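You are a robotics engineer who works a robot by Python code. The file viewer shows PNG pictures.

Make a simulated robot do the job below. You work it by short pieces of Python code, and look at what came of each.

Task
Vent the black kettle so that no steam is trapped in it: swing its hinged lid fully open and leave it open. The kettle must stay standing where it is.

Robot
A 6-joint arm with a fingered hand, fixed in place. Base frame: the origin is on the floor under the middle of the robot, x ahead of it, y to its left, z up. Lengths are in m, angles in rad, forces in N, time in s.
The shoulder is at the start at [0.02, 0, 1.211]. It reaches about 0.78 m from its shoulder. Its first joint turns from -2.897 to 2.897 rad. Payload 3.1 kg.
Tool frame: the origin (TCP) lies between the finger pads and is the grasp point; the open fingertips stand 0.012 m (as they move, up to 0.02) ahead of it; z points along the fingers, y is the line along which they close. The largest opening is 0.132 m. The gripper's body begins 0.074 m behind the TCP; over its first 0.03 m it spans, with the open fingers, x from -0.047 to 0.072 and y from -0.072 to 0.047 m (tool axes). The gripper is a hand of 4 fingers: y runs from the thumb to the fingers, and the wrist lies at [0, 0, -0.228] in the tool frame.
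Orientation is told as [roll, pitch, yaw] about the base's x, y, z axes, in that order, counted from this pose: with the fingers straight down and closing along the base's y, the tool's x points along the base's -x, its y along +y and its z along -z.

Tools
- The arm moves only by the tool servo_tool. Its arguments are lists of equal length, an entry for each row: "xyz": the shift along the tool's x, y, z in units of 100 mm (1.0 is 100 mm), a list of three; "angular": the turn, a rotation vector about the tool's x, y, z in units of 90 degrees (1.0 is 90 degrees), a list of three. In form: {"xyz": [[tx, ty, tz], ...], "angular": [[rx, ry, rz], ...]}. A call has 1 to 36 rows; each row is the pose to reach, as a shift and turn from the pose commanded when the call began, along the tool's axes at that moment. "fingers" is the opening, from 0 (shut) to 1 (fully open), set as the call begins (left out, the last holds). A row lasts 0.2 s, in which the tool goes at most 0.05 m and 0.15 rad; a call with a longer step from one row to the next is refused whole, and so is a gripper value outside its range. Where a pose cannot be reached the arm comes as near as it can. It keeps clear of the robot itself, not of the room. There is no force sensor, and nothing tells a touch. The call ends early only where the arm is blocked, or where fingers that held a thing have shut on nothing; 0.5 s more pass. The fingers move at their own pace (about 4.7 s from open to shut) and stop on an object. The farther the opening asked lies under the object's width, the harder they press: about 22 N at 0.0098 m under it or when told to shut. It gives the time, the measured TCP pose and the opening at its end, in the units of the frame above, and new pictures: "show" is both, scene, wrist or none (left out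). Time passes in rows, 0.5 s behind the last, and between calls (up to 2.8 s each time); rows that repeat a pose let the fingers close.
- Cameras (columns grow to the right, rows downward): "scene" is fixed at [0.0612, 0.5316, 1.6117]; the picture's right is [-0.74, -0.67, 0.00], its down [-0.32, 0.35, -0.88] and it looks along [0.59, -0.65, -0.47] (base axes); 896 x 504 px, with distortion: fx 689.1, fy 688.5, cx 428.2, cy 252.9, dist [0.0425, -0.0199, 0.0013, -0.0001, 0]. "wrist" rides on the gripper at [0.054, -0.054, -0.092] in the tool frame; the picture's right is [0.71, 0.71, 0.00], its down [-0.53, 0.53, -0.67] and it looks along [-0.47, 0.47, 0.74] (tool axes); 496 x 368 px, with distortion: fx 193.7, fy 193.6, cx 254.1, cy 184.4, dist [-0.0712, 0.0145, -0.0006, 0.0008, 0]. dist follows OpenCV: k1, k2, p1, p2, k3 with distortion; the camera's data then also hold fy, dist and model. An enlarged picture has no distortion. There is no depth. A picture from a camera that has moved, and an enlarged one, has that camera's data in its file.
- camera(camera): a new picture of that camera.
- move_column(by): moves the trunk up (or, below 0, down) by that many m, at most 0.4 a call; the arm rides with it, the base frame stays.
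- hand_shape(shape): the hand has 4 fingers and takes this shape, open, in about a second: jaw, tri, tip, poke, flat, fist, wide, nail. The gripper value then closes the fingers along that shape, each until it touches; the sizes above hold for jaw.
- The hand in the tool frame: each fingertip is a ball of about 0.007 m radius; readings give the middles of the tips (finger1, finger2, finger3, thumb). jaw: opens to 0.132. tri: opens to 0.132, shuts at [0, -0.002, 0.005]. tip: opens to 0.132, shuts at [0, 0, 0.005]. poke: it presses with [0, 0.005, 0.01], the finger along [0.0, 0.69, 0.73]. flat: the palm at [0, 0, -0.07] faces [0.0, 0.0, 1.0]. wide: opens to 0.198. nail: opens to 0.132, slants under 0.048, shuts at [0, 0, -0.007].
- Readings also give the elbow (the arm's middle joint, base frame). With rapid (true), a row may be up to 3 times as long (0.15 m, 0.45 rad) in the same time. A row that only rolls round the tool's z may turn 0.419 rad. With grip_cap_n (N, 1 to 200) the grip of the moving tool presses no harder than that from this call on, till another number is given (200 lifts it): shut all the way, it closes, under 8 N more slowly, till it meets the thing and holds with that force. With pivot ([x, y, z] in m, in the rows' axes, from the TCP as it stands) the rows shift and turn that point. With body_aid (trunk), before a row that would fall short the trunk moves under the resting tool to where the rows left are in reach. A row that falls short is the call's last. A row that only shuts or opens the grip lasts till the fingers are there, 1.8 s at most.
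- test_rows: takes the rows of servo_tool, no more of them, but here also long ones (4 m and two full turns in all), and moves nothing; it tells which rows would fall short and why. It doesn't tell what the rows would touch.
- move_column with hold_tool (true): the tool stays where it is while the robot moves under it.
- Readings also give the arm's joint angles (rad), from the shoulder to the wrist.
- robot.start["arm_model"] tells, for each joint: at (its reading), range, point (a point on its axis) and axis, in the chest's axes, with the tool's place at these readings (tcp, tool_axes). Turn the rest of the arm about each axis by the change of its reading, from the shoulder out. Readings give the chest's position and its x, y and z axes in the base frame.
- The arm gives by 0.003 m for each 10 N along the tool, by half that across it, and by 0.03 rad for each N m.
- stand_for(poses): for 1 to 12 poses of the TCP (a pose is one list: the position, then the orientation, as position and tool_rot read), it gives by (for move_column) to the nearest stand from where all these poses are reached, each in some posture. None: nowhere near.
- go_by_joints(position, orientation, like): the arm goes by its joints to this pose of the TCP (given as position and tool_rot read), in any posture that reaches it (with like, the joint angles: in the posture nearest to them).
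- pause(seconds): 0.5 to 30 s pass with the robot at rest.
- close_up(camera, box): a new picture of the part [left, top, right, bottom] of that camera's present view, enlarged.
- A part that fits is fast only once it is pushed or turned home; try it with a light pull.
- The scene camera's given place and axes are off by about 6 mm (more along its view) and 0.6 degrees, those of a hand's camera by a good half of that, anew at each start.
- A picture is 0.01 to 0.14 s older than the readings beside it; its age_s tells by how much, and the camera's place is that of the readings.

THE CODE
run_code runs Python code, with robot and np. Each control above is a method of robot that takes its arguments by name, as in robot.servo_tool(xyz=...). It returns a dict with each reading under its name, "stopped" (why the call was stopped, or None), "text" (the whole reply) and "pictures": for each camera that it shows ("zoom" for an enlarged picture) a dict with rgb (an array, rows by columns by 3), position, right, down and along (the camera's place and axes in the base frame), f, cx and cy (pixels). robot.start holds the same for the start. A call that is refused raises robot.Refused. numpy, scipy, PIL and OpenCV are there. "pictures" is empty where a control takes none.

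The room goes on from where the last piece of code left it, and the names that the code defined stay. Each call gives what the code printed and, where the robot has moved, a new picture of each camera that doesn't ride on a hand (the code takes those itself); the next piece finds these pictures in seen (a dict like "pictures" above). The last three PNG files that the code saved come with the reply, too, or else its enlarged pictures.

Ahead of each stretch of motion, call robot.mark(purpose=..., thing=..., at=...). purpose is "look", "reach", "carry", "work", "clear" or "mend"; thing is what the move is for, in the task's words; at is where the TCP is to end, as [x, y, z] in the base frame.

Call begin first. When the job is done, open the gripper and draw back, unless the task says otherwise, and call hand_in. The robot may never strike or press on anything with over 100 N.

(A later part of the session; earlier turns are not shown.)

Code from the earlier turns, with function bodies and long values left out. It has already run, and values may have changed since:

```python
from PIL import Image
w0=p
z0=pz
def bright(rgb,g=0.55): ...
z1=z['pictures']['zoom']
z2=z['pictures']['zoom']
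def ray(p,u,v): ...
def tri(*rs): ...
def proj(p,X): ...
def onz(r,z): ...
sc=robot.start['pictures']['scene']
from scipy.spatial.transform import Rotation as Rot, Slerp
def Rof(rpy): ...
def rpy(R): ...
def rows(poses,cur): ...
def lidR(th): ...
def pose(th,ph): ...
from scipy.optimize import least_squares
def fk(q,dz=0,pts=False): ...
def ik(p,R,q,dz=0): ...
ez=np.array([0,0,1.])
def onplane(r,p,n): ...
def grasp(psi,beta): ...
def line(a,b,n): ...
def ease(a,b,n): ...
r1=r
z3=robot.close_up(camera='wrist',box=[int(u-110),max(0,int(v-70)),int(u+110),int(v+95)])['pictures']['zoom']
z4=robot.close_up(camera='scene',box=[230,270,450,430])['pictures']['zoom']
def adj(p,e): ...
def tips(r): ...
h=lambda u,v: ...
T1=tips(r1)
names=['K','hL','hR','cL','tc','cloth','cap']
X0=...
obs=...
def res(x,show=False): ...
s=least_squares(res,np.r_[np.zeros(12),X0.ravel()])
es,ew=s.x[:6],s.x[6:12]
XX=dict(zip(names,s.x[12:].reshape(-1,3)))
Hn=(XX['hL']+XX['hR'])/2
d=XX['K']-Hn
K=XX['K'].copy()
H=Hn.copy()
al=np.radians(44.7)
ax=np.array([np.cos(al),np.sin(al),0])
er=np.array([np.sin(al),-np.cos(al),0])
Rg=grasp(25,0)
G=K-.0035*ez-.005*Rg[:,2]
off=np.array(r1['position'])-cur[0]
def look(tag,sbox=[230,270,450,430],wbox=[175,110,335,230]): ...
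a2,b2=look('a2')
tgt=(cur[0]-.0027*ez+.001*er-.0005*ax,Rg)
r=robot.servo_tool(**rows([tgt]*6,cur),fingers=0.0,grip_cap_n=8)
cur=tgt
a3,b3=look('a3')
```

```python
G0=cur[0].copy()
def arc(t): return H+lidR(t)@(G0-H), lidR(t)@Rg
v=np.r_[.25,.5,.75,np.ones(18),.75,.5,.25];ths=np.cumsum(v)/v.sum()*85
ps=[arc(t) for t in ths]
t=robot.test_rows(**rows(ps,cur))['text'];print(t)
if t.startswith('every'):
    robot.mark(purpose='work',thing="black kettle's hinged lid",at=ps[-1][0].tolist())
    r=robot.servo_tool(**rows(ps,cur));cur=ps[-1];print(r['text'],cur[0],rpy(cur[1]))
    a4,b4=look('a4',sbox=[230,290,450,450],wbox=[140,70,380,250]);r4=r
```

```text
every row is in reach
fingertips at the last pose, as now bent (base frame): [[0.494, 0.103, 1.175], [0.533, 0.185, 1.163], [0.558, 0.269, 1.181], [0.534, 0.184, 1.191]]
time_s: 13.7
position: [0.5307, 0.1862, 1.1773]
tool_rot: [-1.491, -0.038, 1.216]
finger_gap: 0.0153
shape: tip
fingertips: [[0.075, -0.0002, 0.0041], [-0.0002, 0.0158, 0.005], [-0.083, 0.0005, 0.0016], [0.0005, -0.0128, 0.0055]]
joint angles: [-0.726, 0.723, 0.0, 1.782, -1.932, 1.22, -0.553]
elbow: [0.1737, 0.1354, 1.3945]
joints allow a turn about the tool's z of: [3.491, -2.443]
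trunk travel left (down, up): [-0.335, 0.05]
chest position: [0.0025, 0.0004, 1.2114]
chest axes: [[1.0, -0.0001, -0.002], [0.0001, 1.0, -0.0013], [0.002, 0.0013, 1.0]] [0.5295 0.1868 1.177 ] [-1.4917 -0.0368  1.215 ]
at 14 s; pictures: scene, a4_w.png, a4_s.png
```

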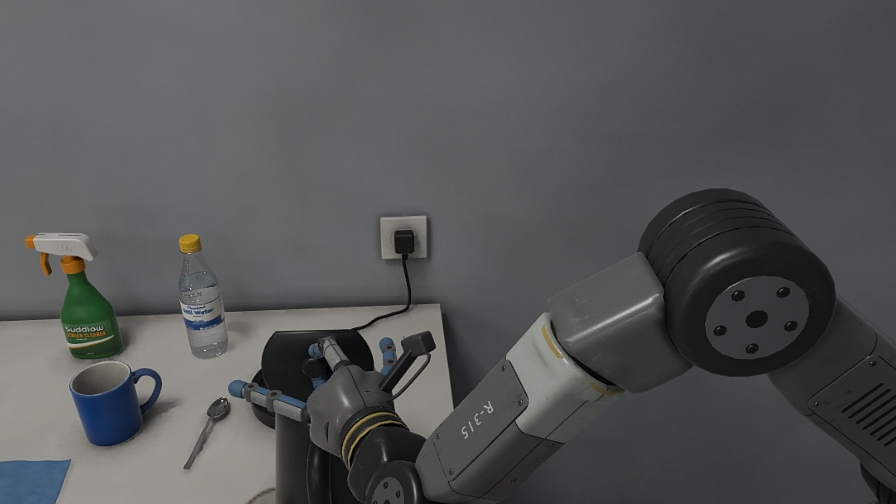

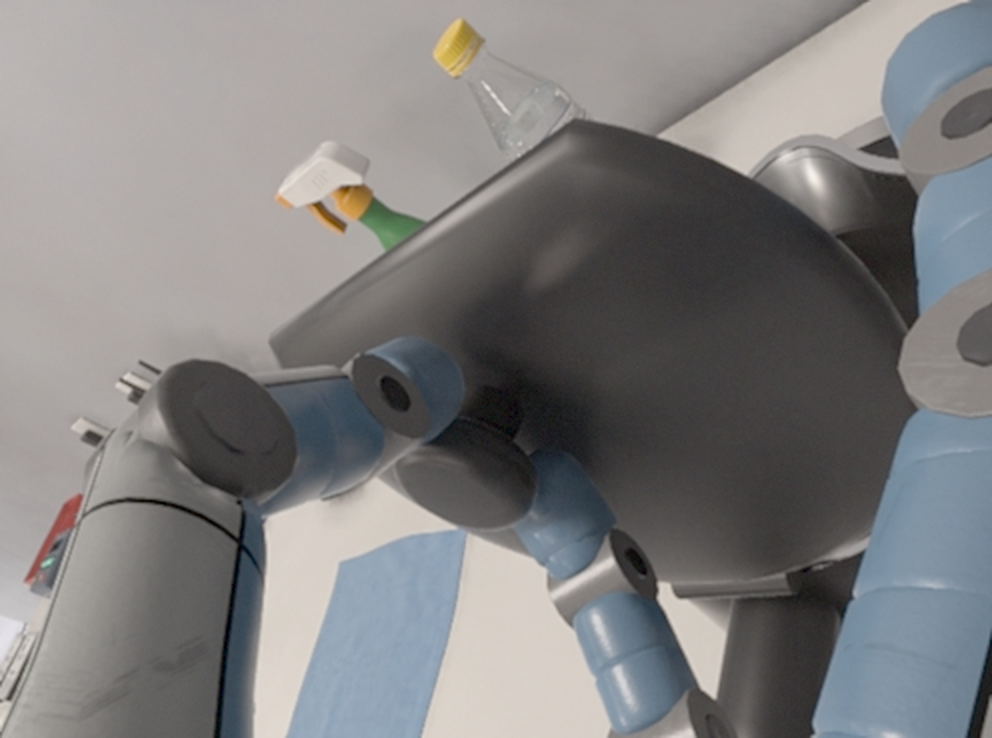

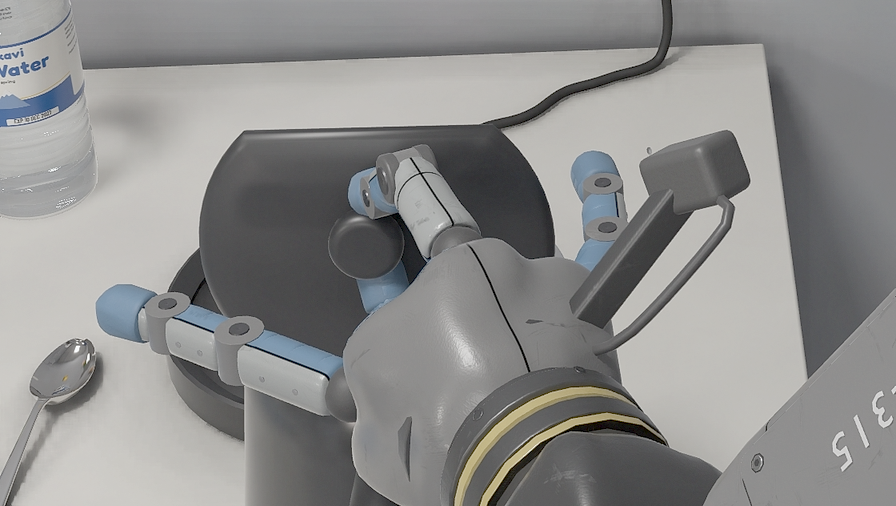

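```python
SB=[230,290,450,450];WB=[140,70,380,250]
a5,b5=look('a5',sbox=SB,wbox=WB)
print(np.abs(a5['rgb'].astype(int)-a4['rgb']).mean())
w=robot.camera(camera='wrist')['pictures']['wrist'];Image.fromarray(bright(w['rgb'],.7)).resize((992,736),Image.LANCZOS).save('w5.png')
cL=XX['cL'];cR=onz(ray(adj(z1,es),628,112),cL[2]);SP=onz(ray(adj(z1,es),462,37),1.099)
for t in (85,87,89):
    P=np.array([H+lidR(t)@(X-H) for X in (K,cL,cR)])
    print(t,proj(adj(b4,es),P).round(0).tolist(),(proj(adj(a4,ew),P)*2+.5).round(0).tolist())
print(proj(adj(a4,ew),np.array([XX['hL'],XX['hR'],SP]))*2+.5)
```

```text
2.2788049654690097
85 [[368.0, 241.0], [240.0, 131.0], [488.0, 121.0]] [[458.0, 465.0], [253.0, 340.0], [537.0, 124.0]]
87 [[367.0, 247.0], [238.0, 137.0], [488.0, 127.0]] [[456.0, 481.0], [245.0, 354.0], [530.0, 143.0]]
89 [[367.0, 254.0], [237.0, 143.0], [487.0, 133.0]] [[455.0, 497.0], [237.0, 369.0], [522.0, 164.0]]
[[675.2384 573.2907]
 [787.4327 561.9059]
 [771.7433 148.304 ]]
at 14 s; pictures: a5_w.png, a5_s.png, w5.png
```

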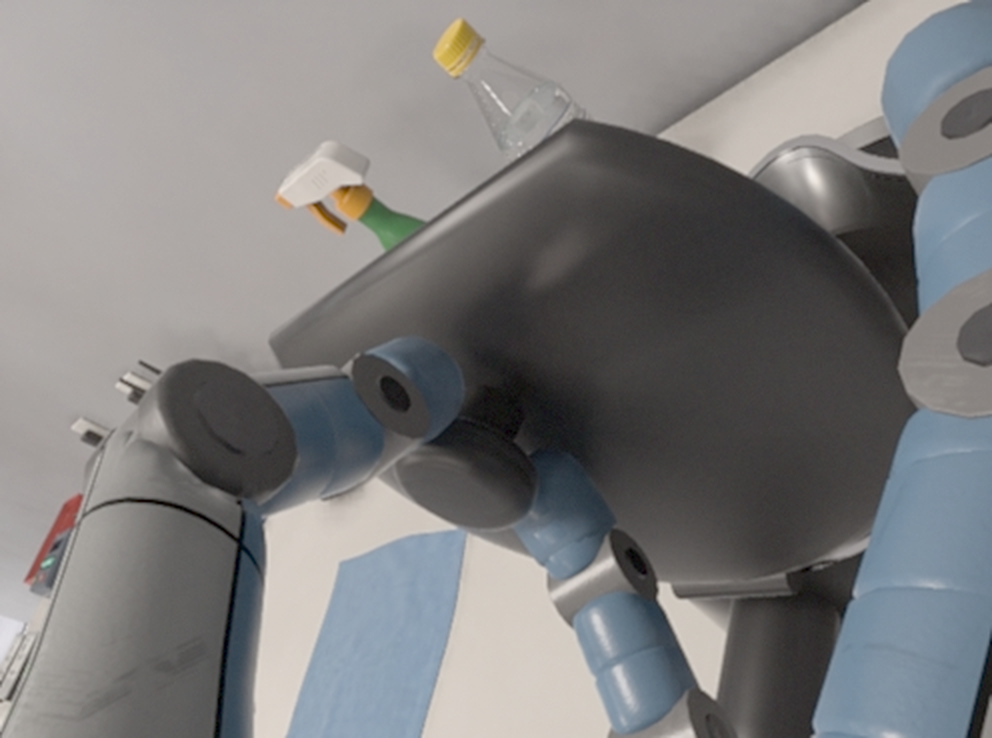

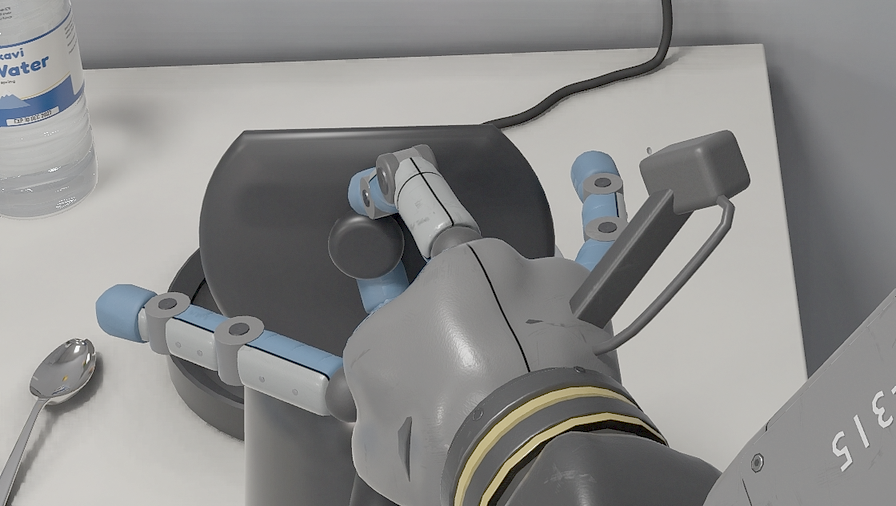

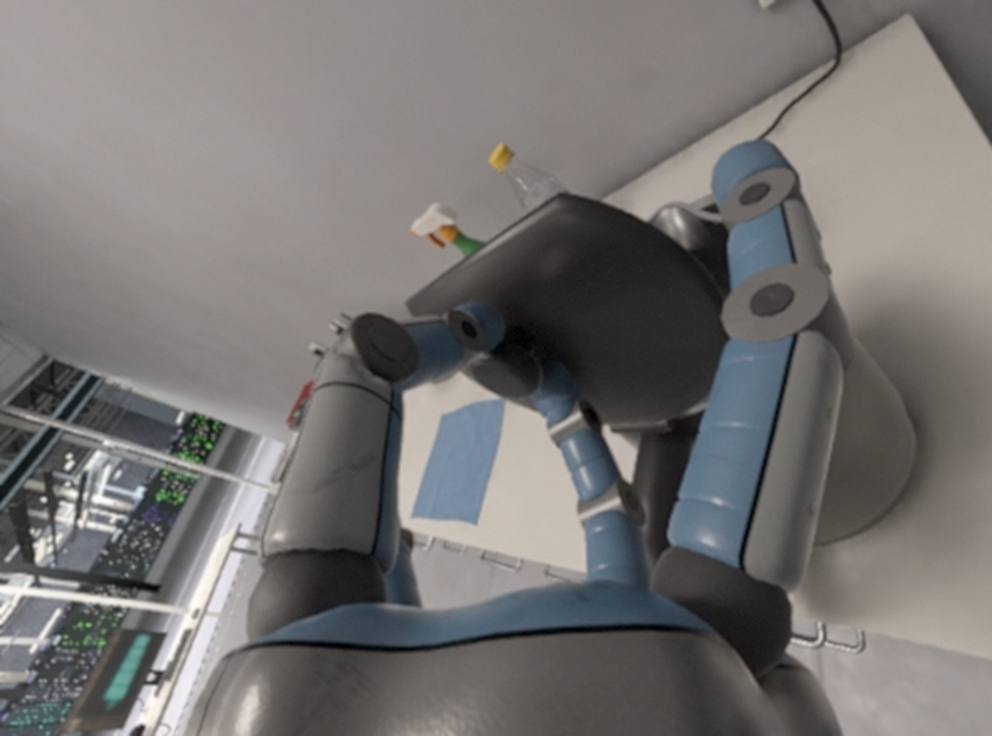

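```python
print(proj(adj(a4,ew),np.array([XX['cloth'],XX['cap']]))*2+.5, proj(adj(w,ew),np.array([XX['tc'],XX['cap']]))*2+.5)
s5=robot.camera(camera='scene')['pictures']['scene']
def crop(p,b,k=5): return np.array(Image.fromarray(bright(p['rgb'])[b[1]:b[3],b[0]:b[2]]).resize(((b[2]-b[0])*k,(b[3]-b[1])*k),Image.BICUBIC))
Image.fromarray(np.hstack([crop(sc,[240,400,340,504]),crop(s5,[240,400,340,504])])).save('cmp.png')
def edge(p,v):
    g=p['rgb'][v-2:v+3,268:284].astype(float).mean((0,2));return 268+((g-g[-3:].mean())/(g[:3].mean()-g[-3:].mean())).sum()
for v in (440,460,480): print(v,edge(sc,v),edge(s5,v))
# fit kettle shift, yaw and lid angle
def fit(ob):
    C=H+er*.06
    def model(n,x):
        X={'K':K,'cL':cL,'cR':cR,'hL':XX['hL'],'hR':XX['hR'],'SP':SP}[n]
        if n in('K','cL','cR'): X=H+lidR(x[3])@(X-H)
        return C+Rot.from_rotvec(ez*np.radians(x[2])).as_matrix()@(X-C)+er*x[0]/1e3+ax*x[1]/1e3+ez*x[4]/1e3
    f=lambda x:np.concatenate([(proj(p,model(n,x))[0]-uv) for p,n,uv in ob])
    s=least_squares(f,[0,0,0,90,0.]);print('d_er mm, d_ax mm, yaw, lid, dz',s.x.round(1),'res',s.fun.round(1));return s.x
A=adj(a4,ew);B=adj(b4,es)
fit([(A,'K',h(466,473)),(A,'cL',h(271,340)),(A,'cR',h(575,118)),(A,'hL',h(676,588)),(A,'hR',h(795,582)),(B,'K',(366,246)),(B,'cL',(244,130)),(B,'cR',(497,124))])
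A=adj(a3,ew);B=adj(b3,es)
fit([(A,'K',h(471,466)),(A,'cL',h(143,275)),(A,'hL',h(798,607)),(A,'hR',h(982,580)),(B,'cL',(307,269)),(B,'cR',(517,261)),(B,'hL',(351,463)),(B,'hR',(434,459))])
```

```text
[[468.4688 525.1789]
 [458.5877  50.8581]] [[905.8243  20.0619]
 [502.1352 159.0993]]
440 276.93532934131736 277.31674757281553
460 276.64669421487605 277.096537250787
480 276.88588850174216 277.1304347826087
d_er mm, d_ax mm, yaw, lid, dz [-3.9 -1.7 -0.7 81.6 -2.1] res [ 1.4 -4.1  0.7 -2.6 -6.   3.3  3.2  1.6  0.7  0.7  5.3 -3.1  2.3  3.5
 -4.2  1. ]
d_er mm, d_ax mm, yaw, lid, dz [-0.9  0.4  0.   2.5  0.7] res [ 1.4 -1.1  1.3 -0.7  3.7 -2.1 -1.4  1.4 -0.4 -1.5 -1.7 -2.2 -1.4 -1.4
 -1.6 -0.5]
at 14 s; pictures: cmp.png
```

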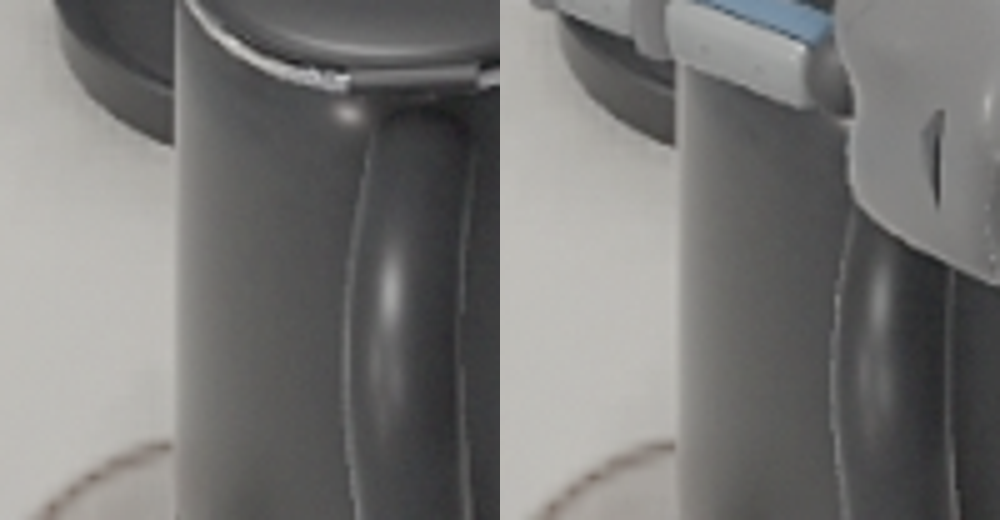

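```python
H2=H-.003*er-.001*ez
al2=np.radians(43.5);ax2=np.array([np.cos(al2),np.sin(al2),0]);base2=cur
def arc2(t):
    R=Rot.from_rotvec(-ax2*np.radians(t)).as_matrix();return H2+R@(base2[0]-H2),R@base2[1]
ps=[arc2(t) for t in (1.5,4.5,8,11.5,14.5,16)]
robot.mark(purpose='work',thing="black kettle's hinged lid",at=ps[-1][0].tolist())
r=robot.servo_tool(**rows(ps,cur),show='wrist');cur=ps[-1];print(r['text'],cur[0],rpy(cur[1]))
w6=r['pictures']['wrist'];Image.fromarray(bright(w6['rgb'],.7)).resize((992,736),Image.LANCZOS).save('w6.png')
a6,b6=look('a6',sbox=SB,wbox=WB);r6=r
print(proj(adj(a6,ew),np.array([XX['hL'],XX['hR'],SP,XX['cloth'],XX['cap']]))*2+.5)
```

```text
time_s: 15.3
position: [0.5154, 0.2024, 1.1724]
tool_rot: [-1.742, 0.083, 1.208]
finger_gap: 0.0157
shape: tip
fingertips: [[0.075, -0.0002, 0.0041], [-0.0002, 0.012, 0.0032], [-0.083, 0.0005, 0.0016], [-0.0002, -0.0159, 0.0061]]
joint angles: [-0.775, 0.901, 0.0, 1.737, -2.046, 1.515, -0.534]
elbow: [0.1886, 0.1683, 1.3544]
joints allow a turn about the tool's z of: [3.491, -2.443]
trunk travel left (down, up): [-0.335, 0.05]
chest position: [0.001, 0.0016, 1.2106]
chest axes: [[1.0, 0.0, -0.0013], [0.0, 1.0, -0.0013], [0.0013, 0.0013, 1.0]] [0.5151 0.202  1.1707] [-1.7427  0.086   1.2088]
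[[686.3012 575.2907]
 [799.1074 563.8797]
 [838.5006 241.1438]
 [486.4627 612.0602]
 [566.3719 172.4497]]
at 15 s; pictures: scene, w6.png, a6_w.png, a6_s.png
```

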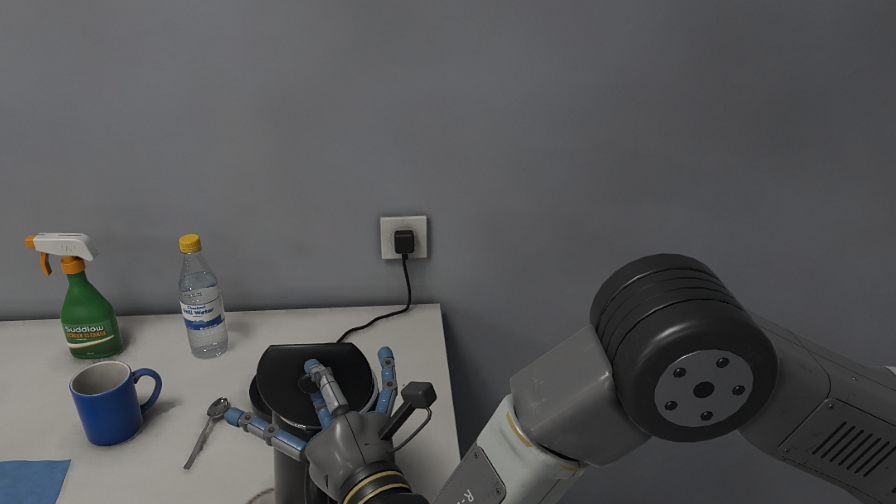

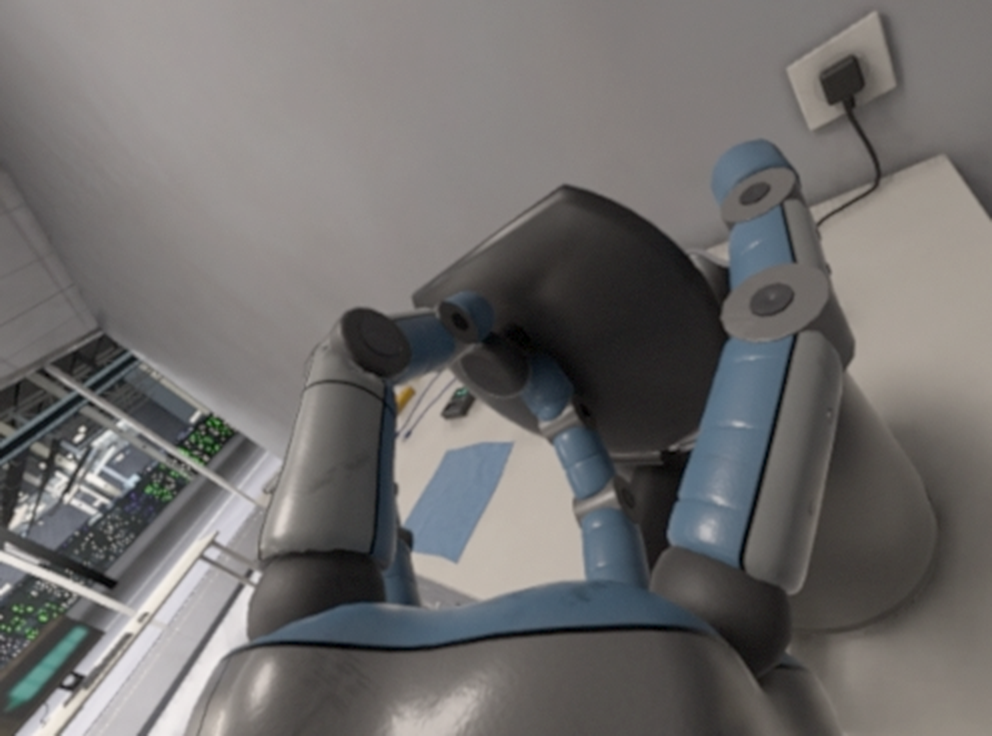

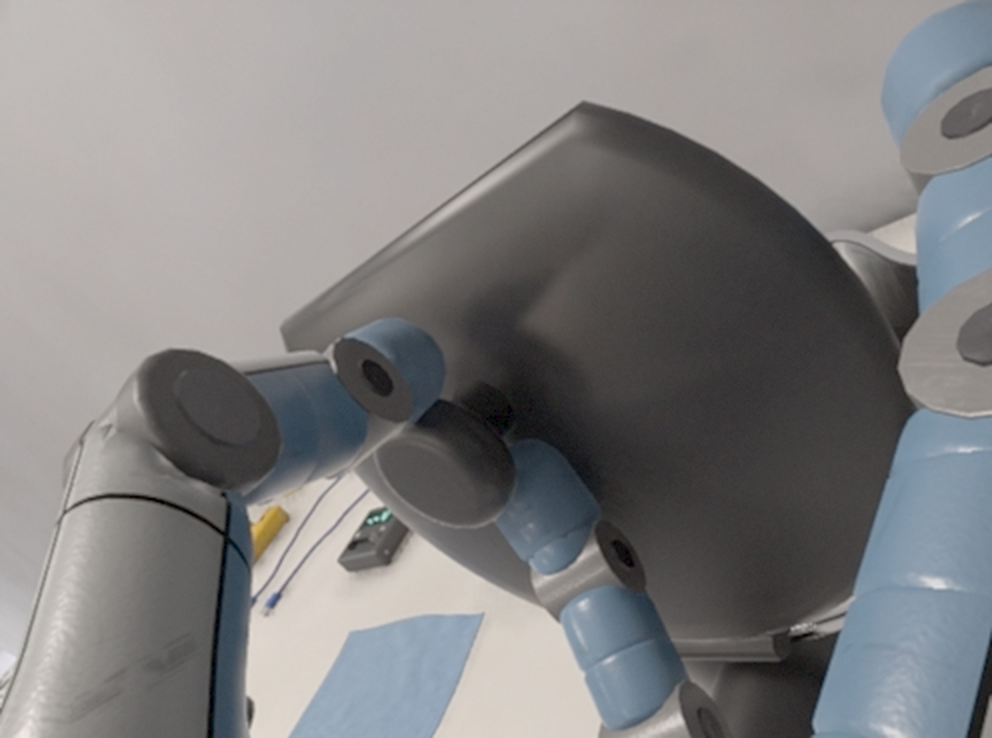

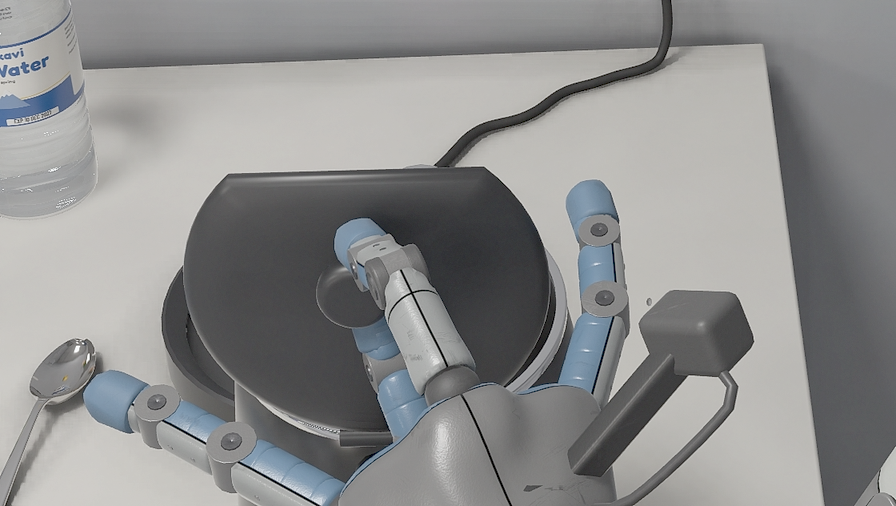

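```python
def model(n,x):
    # x: d_er, d_ax (mm), yaw, lid, tilt toward handle, side tilt (deg)
    X={'K':K,'cL':cL,'cR':cR,'hL':XX['hL'],'hR':XX['hR'],'SP':SP}[n] if isinstance(n,str) else n
    if isinstance(n,str) and n in('K','cL','cR'): X=H+lidR(x[3])@(X-H)
    C=H+er*.06;C[2]=.9;E=C-er*.078
    X=E+Rot.from_rotvec(er*np.radians(x[5])).as_matrix()@lidR(x[4])@(X-E)
    return C+Rot.from_rotvec(ez*np.radians(x[2])).as_matrix()@(X-C)+er*x[0]/1e3+ax*x[1]/1e3
def fit(ob):
    f=lambda x:np.r_[np.concatenate([(proj(p,model(n,x))[0]-uv) for p,n,uv in ob]),x[0]*.5,x[1]*.5,x[5]]
    s=least_squares(f,[0,0,0,85,0.,0]);print('d_er, d_ax, yaw, lid, tilt, side',s.x.round(1),'res',s.fun.round(1));return s.x
A=adj(a4,ew);B=adj(b4,es)
ob4=[(A,'K',h(466,473)),(A,'cL',h(271,340)),(A,'cR',h(575,118)),(A,'hL',h(676,588)),(A,'hR',h(795,582)),(B,'K',(366,246)),(B,'cL',(244,130)),(B,'cR',(497,124))];fit(ob4)
A=adj(a6,ew);B=adj(b6,es)
ob6=[(A,'K',h(444,462)),(A,'cL',h(281,328)),(A,'cR',h(583,101)),(A,'hR',h(783,646)),(B,'K',(353,295)),(B,'cL',(228,174)),(B,'cR',(484,167)),(B,'hL',(340,438)),(B,'SP',(418,165))];fit(ob6)
c6=robot.close_up(camera='wrist',box=[360,200,496,345])['pictures']['zoom'];Image.fromarray(bright(c6['rgb'])).resize((992,738),Image.LANCZOS).save('c6.png')
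d6=robot.close_up(camera='wrist',box=[280,190,370,290])['pictures']['zoom'];Image.fromarray(bright(d6['rgb'],.45)).resize((992,738),Image.LANCZOS).save('d6.png')
e6=robot.close_up(camera='scene',box=[240,400,400,504])['pictures']['zoom'];Image.fromarray(bright(e6['rgb'])).save('e6.png')
```

```text
d_er, d_ax, yaw, lid, tilt, side [-13.6   2.9  -0.2  85.1  -2.8   1. ] res [ 0.1 -3.2 -3.7 -2.7 -5.5  2.5  0.3  0.8 -2.  -0.2  6.7 -3.5  3.6  1.5
 -1.8  1.3 -6.8  1.4  1. ]
d_er, d_ax, yaw, lid, tilt, side [-0.5  3.1 -0.4 81.9  5.8  0.8] res [-2.3 -2.7 -5.9 -4.7 -8.5  1.  -4.4 -0.1  7.6 -5.5  1.9 -0.3  2.4  0.2
  1.9  0.7 -0.2 -0.6 -0.2  1.6  0.8]
at 15 s; pictures: c6.png, d6.png, e6.png
```

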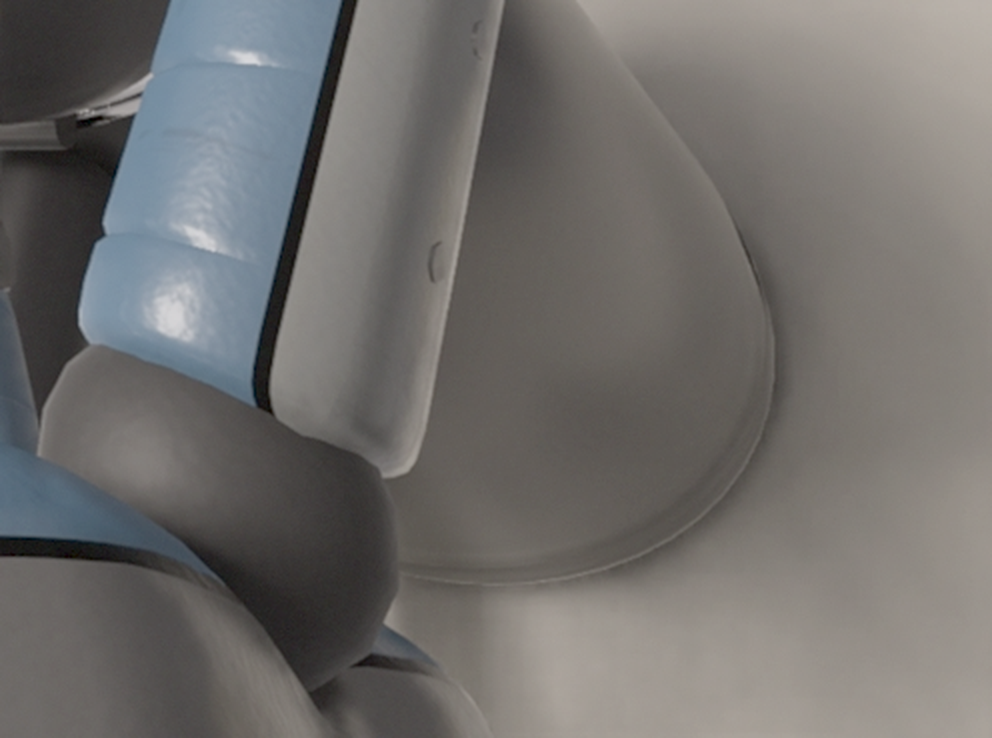

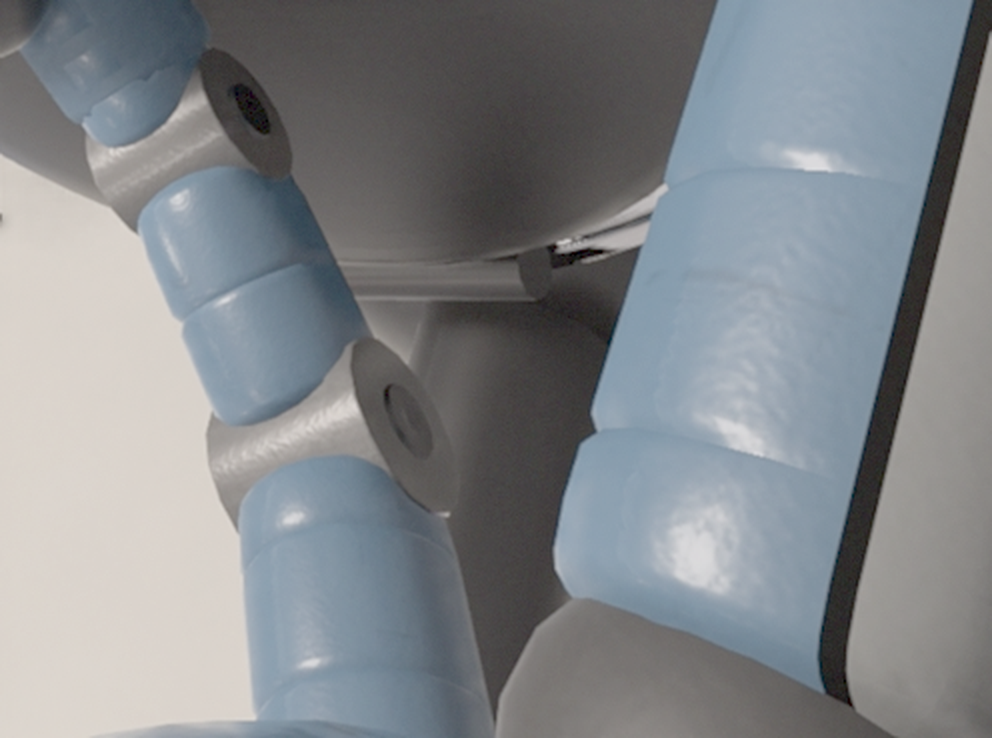

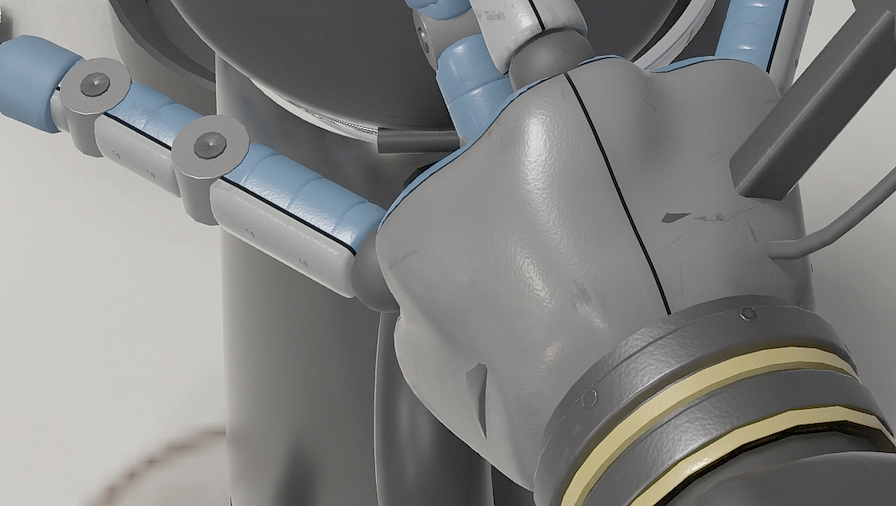

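```python
x6=fit(ob6)
Know,e=tri(ray(adj(a6,ew),*h(444,462)),ray(adj(b6,es),353,295));Kt=H+lidR(82)@(K-H)
print(Know,e,model('K',x6),Kt,(Kt-Know)@er,(Kt-Know)@ax,(Kt-Know)[2])
d=Kt-(Know+model('K',x6))/2
shift=er*(d@er-.002)+ax*np.clip(d@ax,-.001,.001)+ez*.0004
print(shift)
assert .018<np.linalg.norm(shift)<.029
tgt=(cur[0]+shift,lidR(-7)@cur[1])
robot.mark(purpose='mend',thing='black kettle',at=tgt[0].tolist())
r=robot.servo_tool(**rows(ease(cur,tgt,9),cur),show='wrist');cur=tgt;print(r['text'],cur[0],rpy(cur[1]))
w7=r['pictures']['wrist'];Image.fromarray(bright(w7['rgb'],.7)).resize((992,736),Image.LANCZOS).save('w7.png')
a7,b7=look('a7',sbox=SB,wbox=WB);r7=r
print(proj(adj(a7,ew),np.array([XX['hL'],XX['hR'],SP,XX['cloth'],XX['cap']]))*2+.5,proj(adj(b7,es),np.array([XX['hL'],XX['hR']])))
```

```text
d_er, d_ax, yaw, lid, tilt, side [-0.5  3.1 -0.4 81.9  5.8  0.8] res [-2.3 -2.7 -5.9 -4.7 -8.5  1.  -4.4 -0.1  7.6 -5.5  1.9 -0.3  2.4  0.2
  1.9  0.7 -0.2 -0.6 -0.2  1.6  0.8]
[0.5181 0.2064 1.1749] [0.0004, 0.0004] [0.515  0.2056 1.1776] [0.5351 0.1854 1.1782] 0.02686841647636165 -0.0026762433337710694 0.003371260631498396
[ 0.0174 -0.019   0.0004]
time_s: 17.5
position: [0.5313, 0.1843, 1.1733]
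tool_rot: [-1.63, 0.034, 1.216]
finger_gap: 0.0153
shape: tip
fingertips: [[0.075, -0.0002, 0.0041], [-0.0002, 0.012, 0.0032], [-0.083, 0.0005, 0.0016], [-0.0002, -0.0159, 0.0061]]
joint angles: [-0.717, 0.824, 0.0, 1.763, -2.033, 1.368, -0.522]
elbow: [0.1905, 0.1484, 1.3731]
joints allow a turn about the tool's z of: [3.491, -2.443]
trunk travel left (down, up): [-0.335, 0.05]
chest position: [0.001, 0.0034, 1.211]
chest axes: [[1.0, 0.0003, -0.0007], [-0.0003, 1.0, -0.0019], [0.0007, 0.0019, 1.0]] [0.5325 0.183  1.1711] [-1.6316  0.0347  1.2155]
[[662.2241 625.3513]
 [778.685  620.3234]
 [801.7228 223.3315]
 [472.3937 588.0765]
 [514.6984 128.0877]] [[351.094  398.4592]
 [433.7913 395.3792]]
at 17 s; pictures: scene, w7.png, a7_w.png, a7_s.png
```

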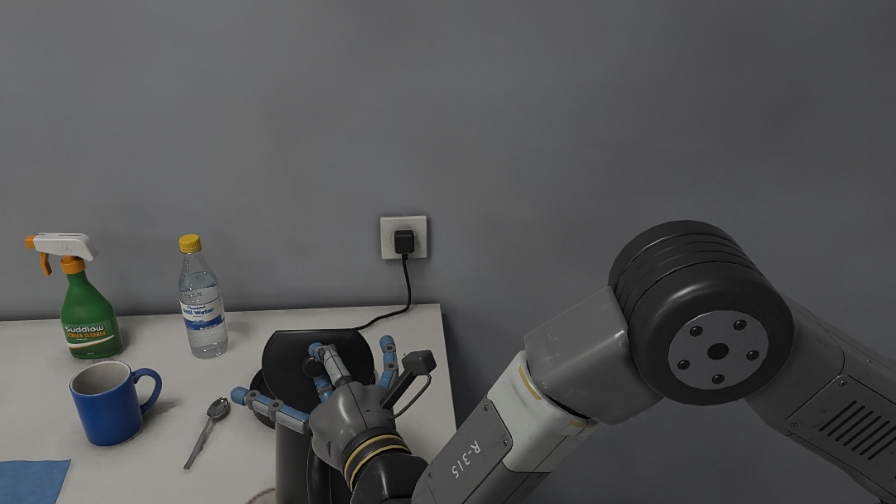

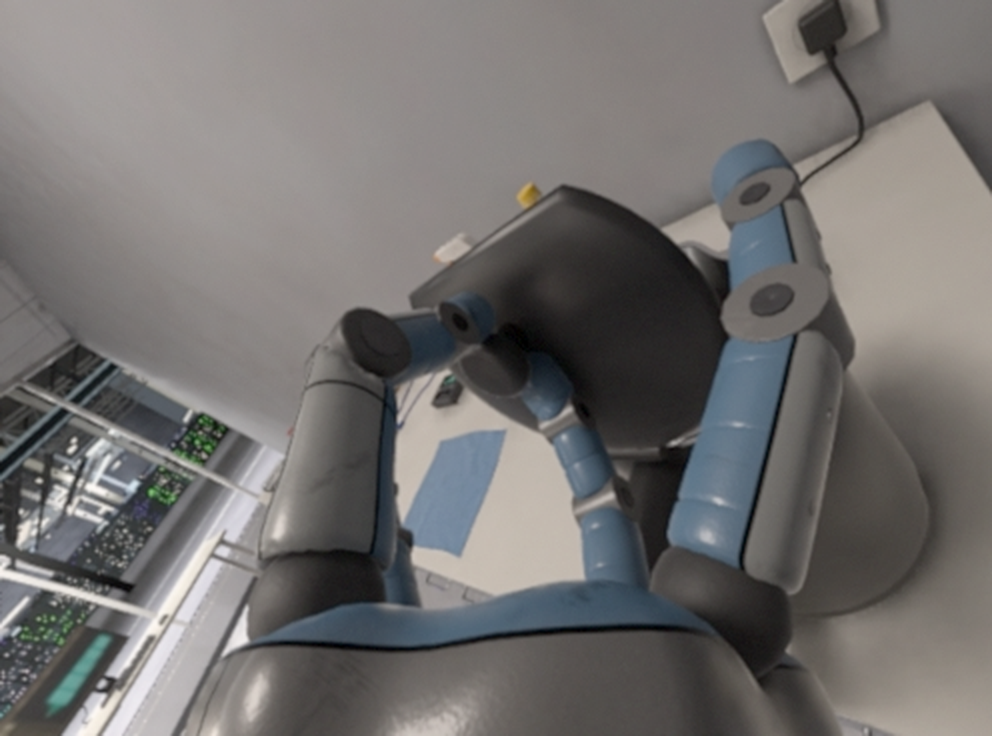

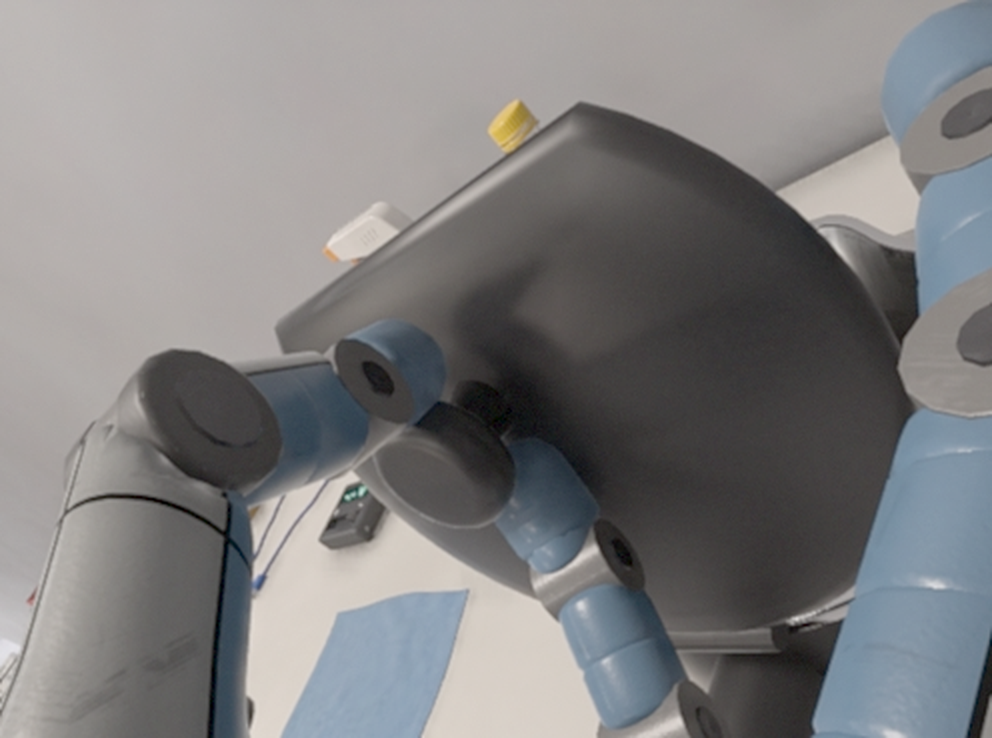

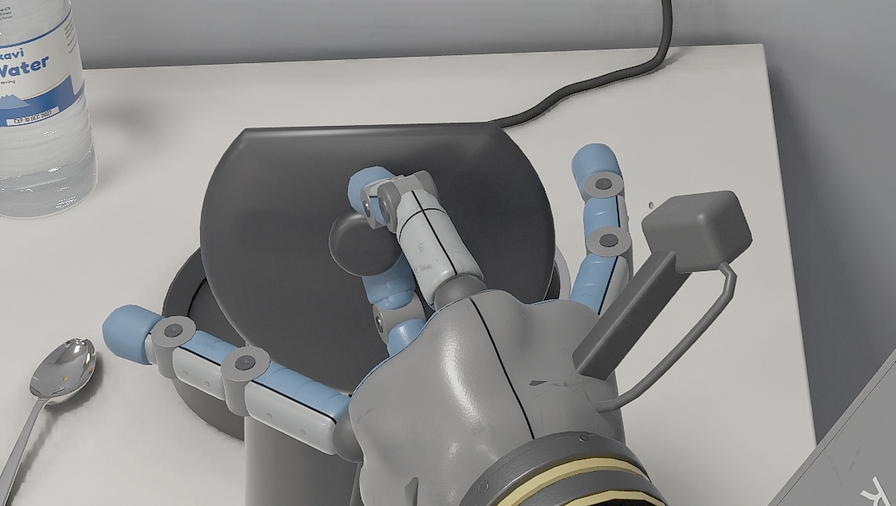

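```python
A=adj(a7,ew);B=adj(b7,es)
ob7=[(A,'K',h(444,463)),(A,'cL',h(275,327)),(A,'cR',h(581,101)),(A,'hR',h(780,638)),(B,'K',(367,243)),(B,'cL',(245,128)),(B,'cR',(497,121))];fit(ob7)
for nm,ob in (('4',ob4),('6',ob6),('7',ob7)):
    for n in ('K','cL','cR'):
        X,e=tri(*[ray(p,*uv) for p,m,uv in ob if m==n]);print(nm,n,np.round([(X-H)@er*1e3,(X-H)@ax*1e3,(X-H)[2]*1e3],1),e)
    for p,m,uv in ob:
        if m=='hR':
            X=onplane(ray(p,*uv),XX['hR'],ax);print(nm,'hR on plane',np.round([(X-H)@er*1e3,(X-H)[2]*1e3],1))
print('closed',[np.round([(X-H)@er*1e3,(X-H)@ax*1e3,(X-H)[2]*1e3],1) for X in (K,cL,cR)])
c7=robot.close_up(camera='wrist',box=[360,200,496,345])['pictures']['zoom'];Image.fromarray(bright(c7['rgb'])).resize((992,738),Image.LANCZOS).save('c7.png')
e7=robot.close_up(camera='scene',box=[230,320,430,504])['pictures']['zoom'];Image.fromarray(np.vstack([bright(z0['rgb']),bright(e7['rgb'])])).save('e7.png')
```

```text
d_er, d_ax, yaw, lid, tilt, side [-11.7   3.7  -0.1  84.2  -2.4   1.1] res [ 0.7 -2.6 -3.  -3.4 -4.8  0.8 -0.6  0.6  5.2 -3.   2.3  1.2 -2.4  2.1
 -5.9  1.8  1.1]
4 K [-14.    0.9  74.9] [0.0001, 0.0001]
4 cL [ 11.8  40.1 102.7] [0.0009, 0.0009]
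4 cR [ 12.  -41.3 101.9] [0.0002, 0.0002]
4 hR on plane [-3.4 -3.3]
6 K [-36.9   2.8  74.5] [0.0004, 0.0004]
6 cL [-14.2  41.3 104.3] [0.0008, 0.0008]
6 cR [-13.2 -38.9 103.9] [0.0006, 0.0006]
6 hR on plane [-20.2  -0.9]
7 K [-13.2   0.6  75.7] [0.0001, 0.0001]
7 cL [ 12.6  40.  103. ] [0.0009, 0.0009]
7 cR [ 13.  -41.1 102.2] [0.0003, 0.0003]
7 hR on plane [-3.4 -1.3]
closed [array([75.7,  0.1, 20.8]), array([105.5,  40.5,   0. ]), array([105.7, -38.9,   0. ])]
at 17 s; pictures: c7.png, e7.png
```

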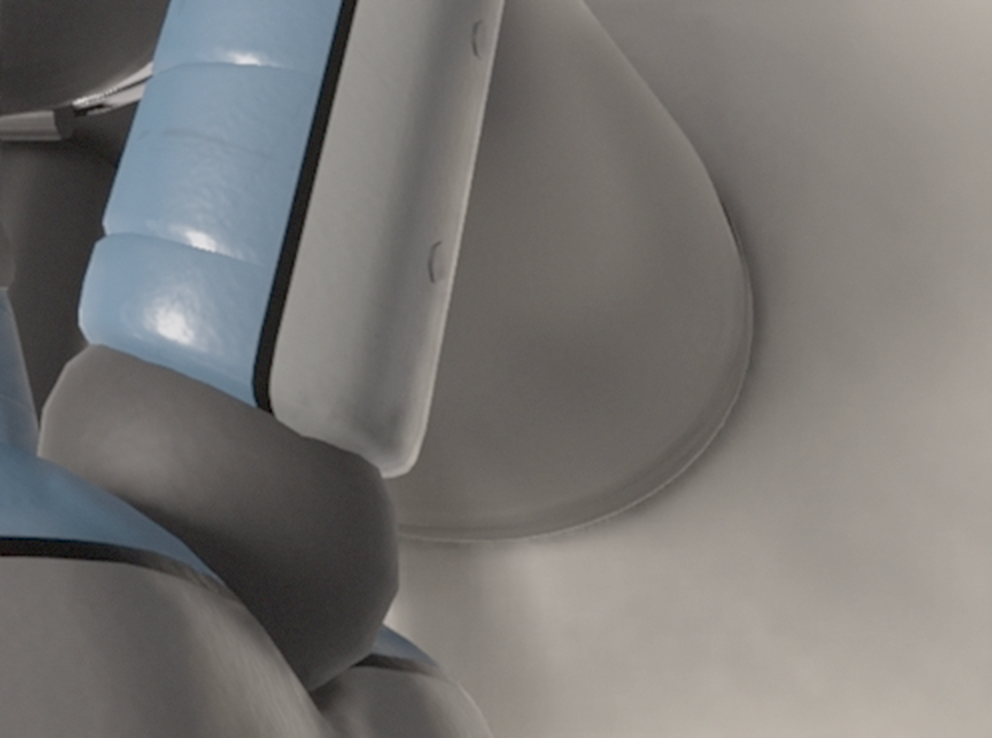

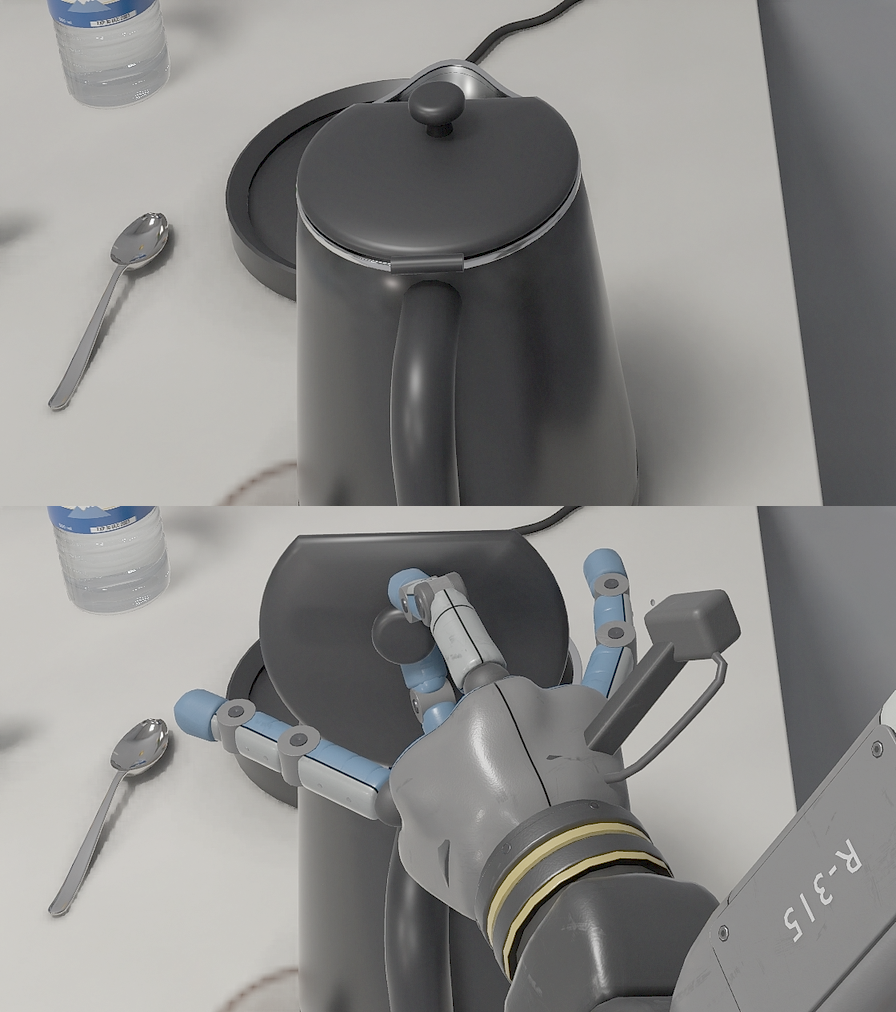

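```python
tgt=(cur[0]+ez*.0028-er*.001,lidR(-8)@cur[1])
robot.mark(purpose='clear',thing="black kettle's hinged lid",at=tgt[0].tolist())
r=robot.servo_tool(**rows(line(cur,tgt,4),cur),fingers=0.29,show='wrist');cur=tgt;print(r['text'],cur[0],rpy(cur[1]))
a8,b8=look('a8',sbox=SB,wbox=WB);r8=r
print(proj(adj(a8,ew),np.array([XX['hL'],XX['hR'],SP,XX['cloth'],XX['cap']]))*2+.5)
```

```text
time_s: 18.7
position: [0.5305, 0.1815, 1.1751]
tool_rot: [-1.507, -0.02, 1.214]
finger_gap: 0.0454
shape: tip
fingertips: [[0.0896, -0.0003, -0.0044], [0.0008, 0.0322, 0.0055], [-0.0925, 0.0006, -0.0069], [0.0004, -0.0263, 0.0047]]
joint angles: [-0.719, 0.74, 0.0, 1.784, -1.951, 1.236, -0.548]
elbow: [0.1791, 0.1379, 1.3895]
joints allow a turn about the tool's z of: [3.491, -2.443]
trunk travel left (down, up): [-0.335, 0.05]
chest position: [0.0019, 0.002, 1.211]
chest axes: [[1.0, 0.0, -0.0011], [0.0, 1.0, -0.0015], [0.0011, 0.0015, 1.0]] [0.5318 0.1837 1.1739] [-1.505  -0.0243  1.2162]
[[664.6794 585.0846]
 [778.0217 575.3099]
 [769.5115 158.8388]
 [462.8387 533.8673]
 [460.8521  59.5496]]
at 19 s; pictures: scene, a8_w.png, a8_s.png
```

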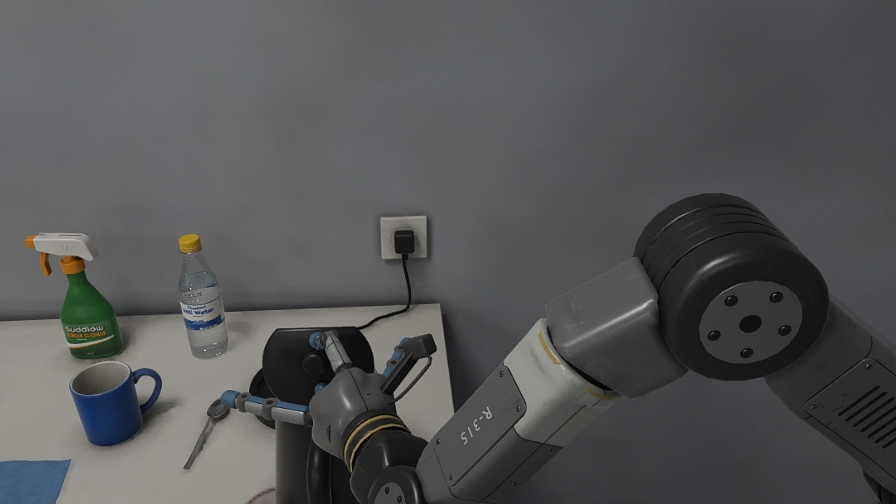

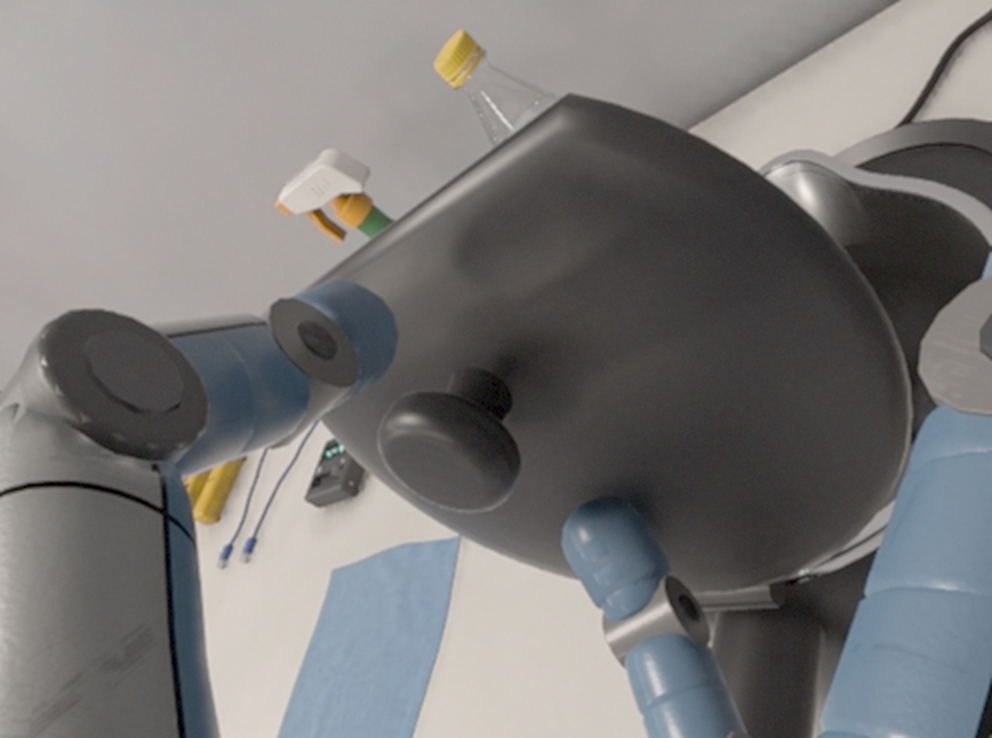

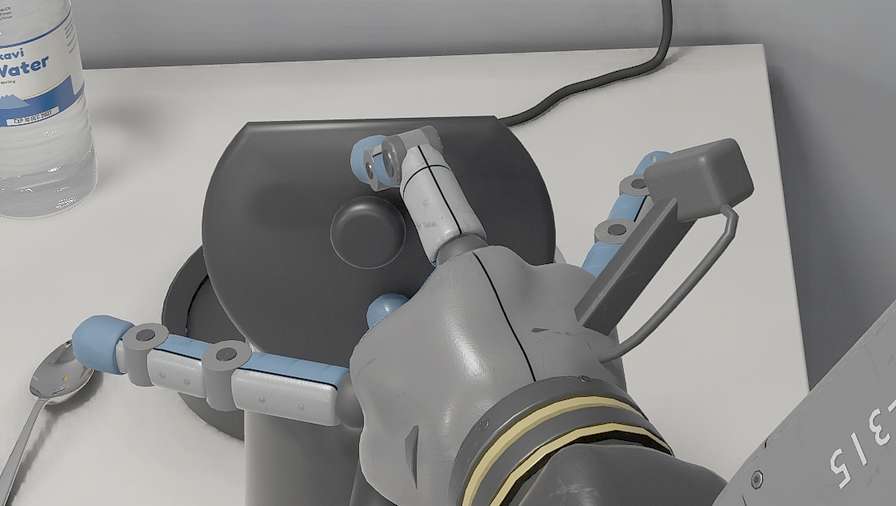

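```python
A=adj(a8,ew);B=adj(b8,es)
ob8=[(A,'K',h(450,452)),(A,'cR',h(569,94)),(A,'hR',h(777,597)),(B,'K',(369,233)),(B,'cR',(499,116))]
for nm,ob in (('4',ob4),('6',ob6),('7',ob7),('8',ob8)):
    D={}
    for n in ('K','cR'):
        X,e=tri(*[ray(p,*uv) for p,m,uv in ob if m==n]);D[n]=np.array([(X-H)@er,(X-H)[2]])*1e3
    for p,m,uv in ob:
        if m=='hR':
            X=onplane(ray(p,*uv),XX['hR'],ax);D[m]=np.array([(X-H)@er,(X-H)[2]])*1e3
    k=D['K']-D['hR'];c=D['cR']-D['hR']
    print(nm,{a:b.round(1) for a,b in D.items()},np.degrees(np.arctan2(k[1],k[0]))-15.4,np.degrees(np.arctan2(c[1],c[0])))
T=tips(r8);print([np.round([(X-H)@er*1e3,(X-H)@ax*1e3,(X-H)[2]*1e3],1) for X in T])
d8=robot.close_up(camera='wrist',box=[255,165,355,240])['pictures']['zoom'];Image.fromarray(bright(d8['rgb'],.45)).resize((992,738),Image.LANCZOS).save('d8.png')
e8=robot.close_up(camera='scene',box=[230,320,430,504])['pictures']['zoom'];Image.fromarray(np.vstack([bright(e7['rgb']),bright(e8['rgb'])])).save('e8.png')
```

```text
4 {'K': array([-14. ,  74.9]), 'cR': array([ 12. , 101.9]), 'hR': array([-3.4, -3.3])} 82.37645772040946 81.68700434986243
6 {'K': array([-36.9,  74.5]), 'cR': array([-13.2, 103.9]), 'hR': array([-20.2,  -0.9])} 87.16335868412781 86.20552033554658
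7 {'K': array([-13.2,  75.7]), 'cR': array([ 13. , 102.2]), 'hR': array([-3.4, -1.3])} 81.87848029631547 81.00269503610043
8 {'K': array([-10.2,  76.8]), 'cR': array([ 15.8, 102.2]), 'hR': array([-4.9, -0.2])} 78.51809431135908 78.57090231361533
[array([ 23.2, -89. ,  73.5]), array([-7.4, -4.6, 42.2]), array([-55.7,  75.1,  76.4]), array([ -4.4,  -4.1, 100.6])]
at 19 s; pictures: d8.png, e8.png
```

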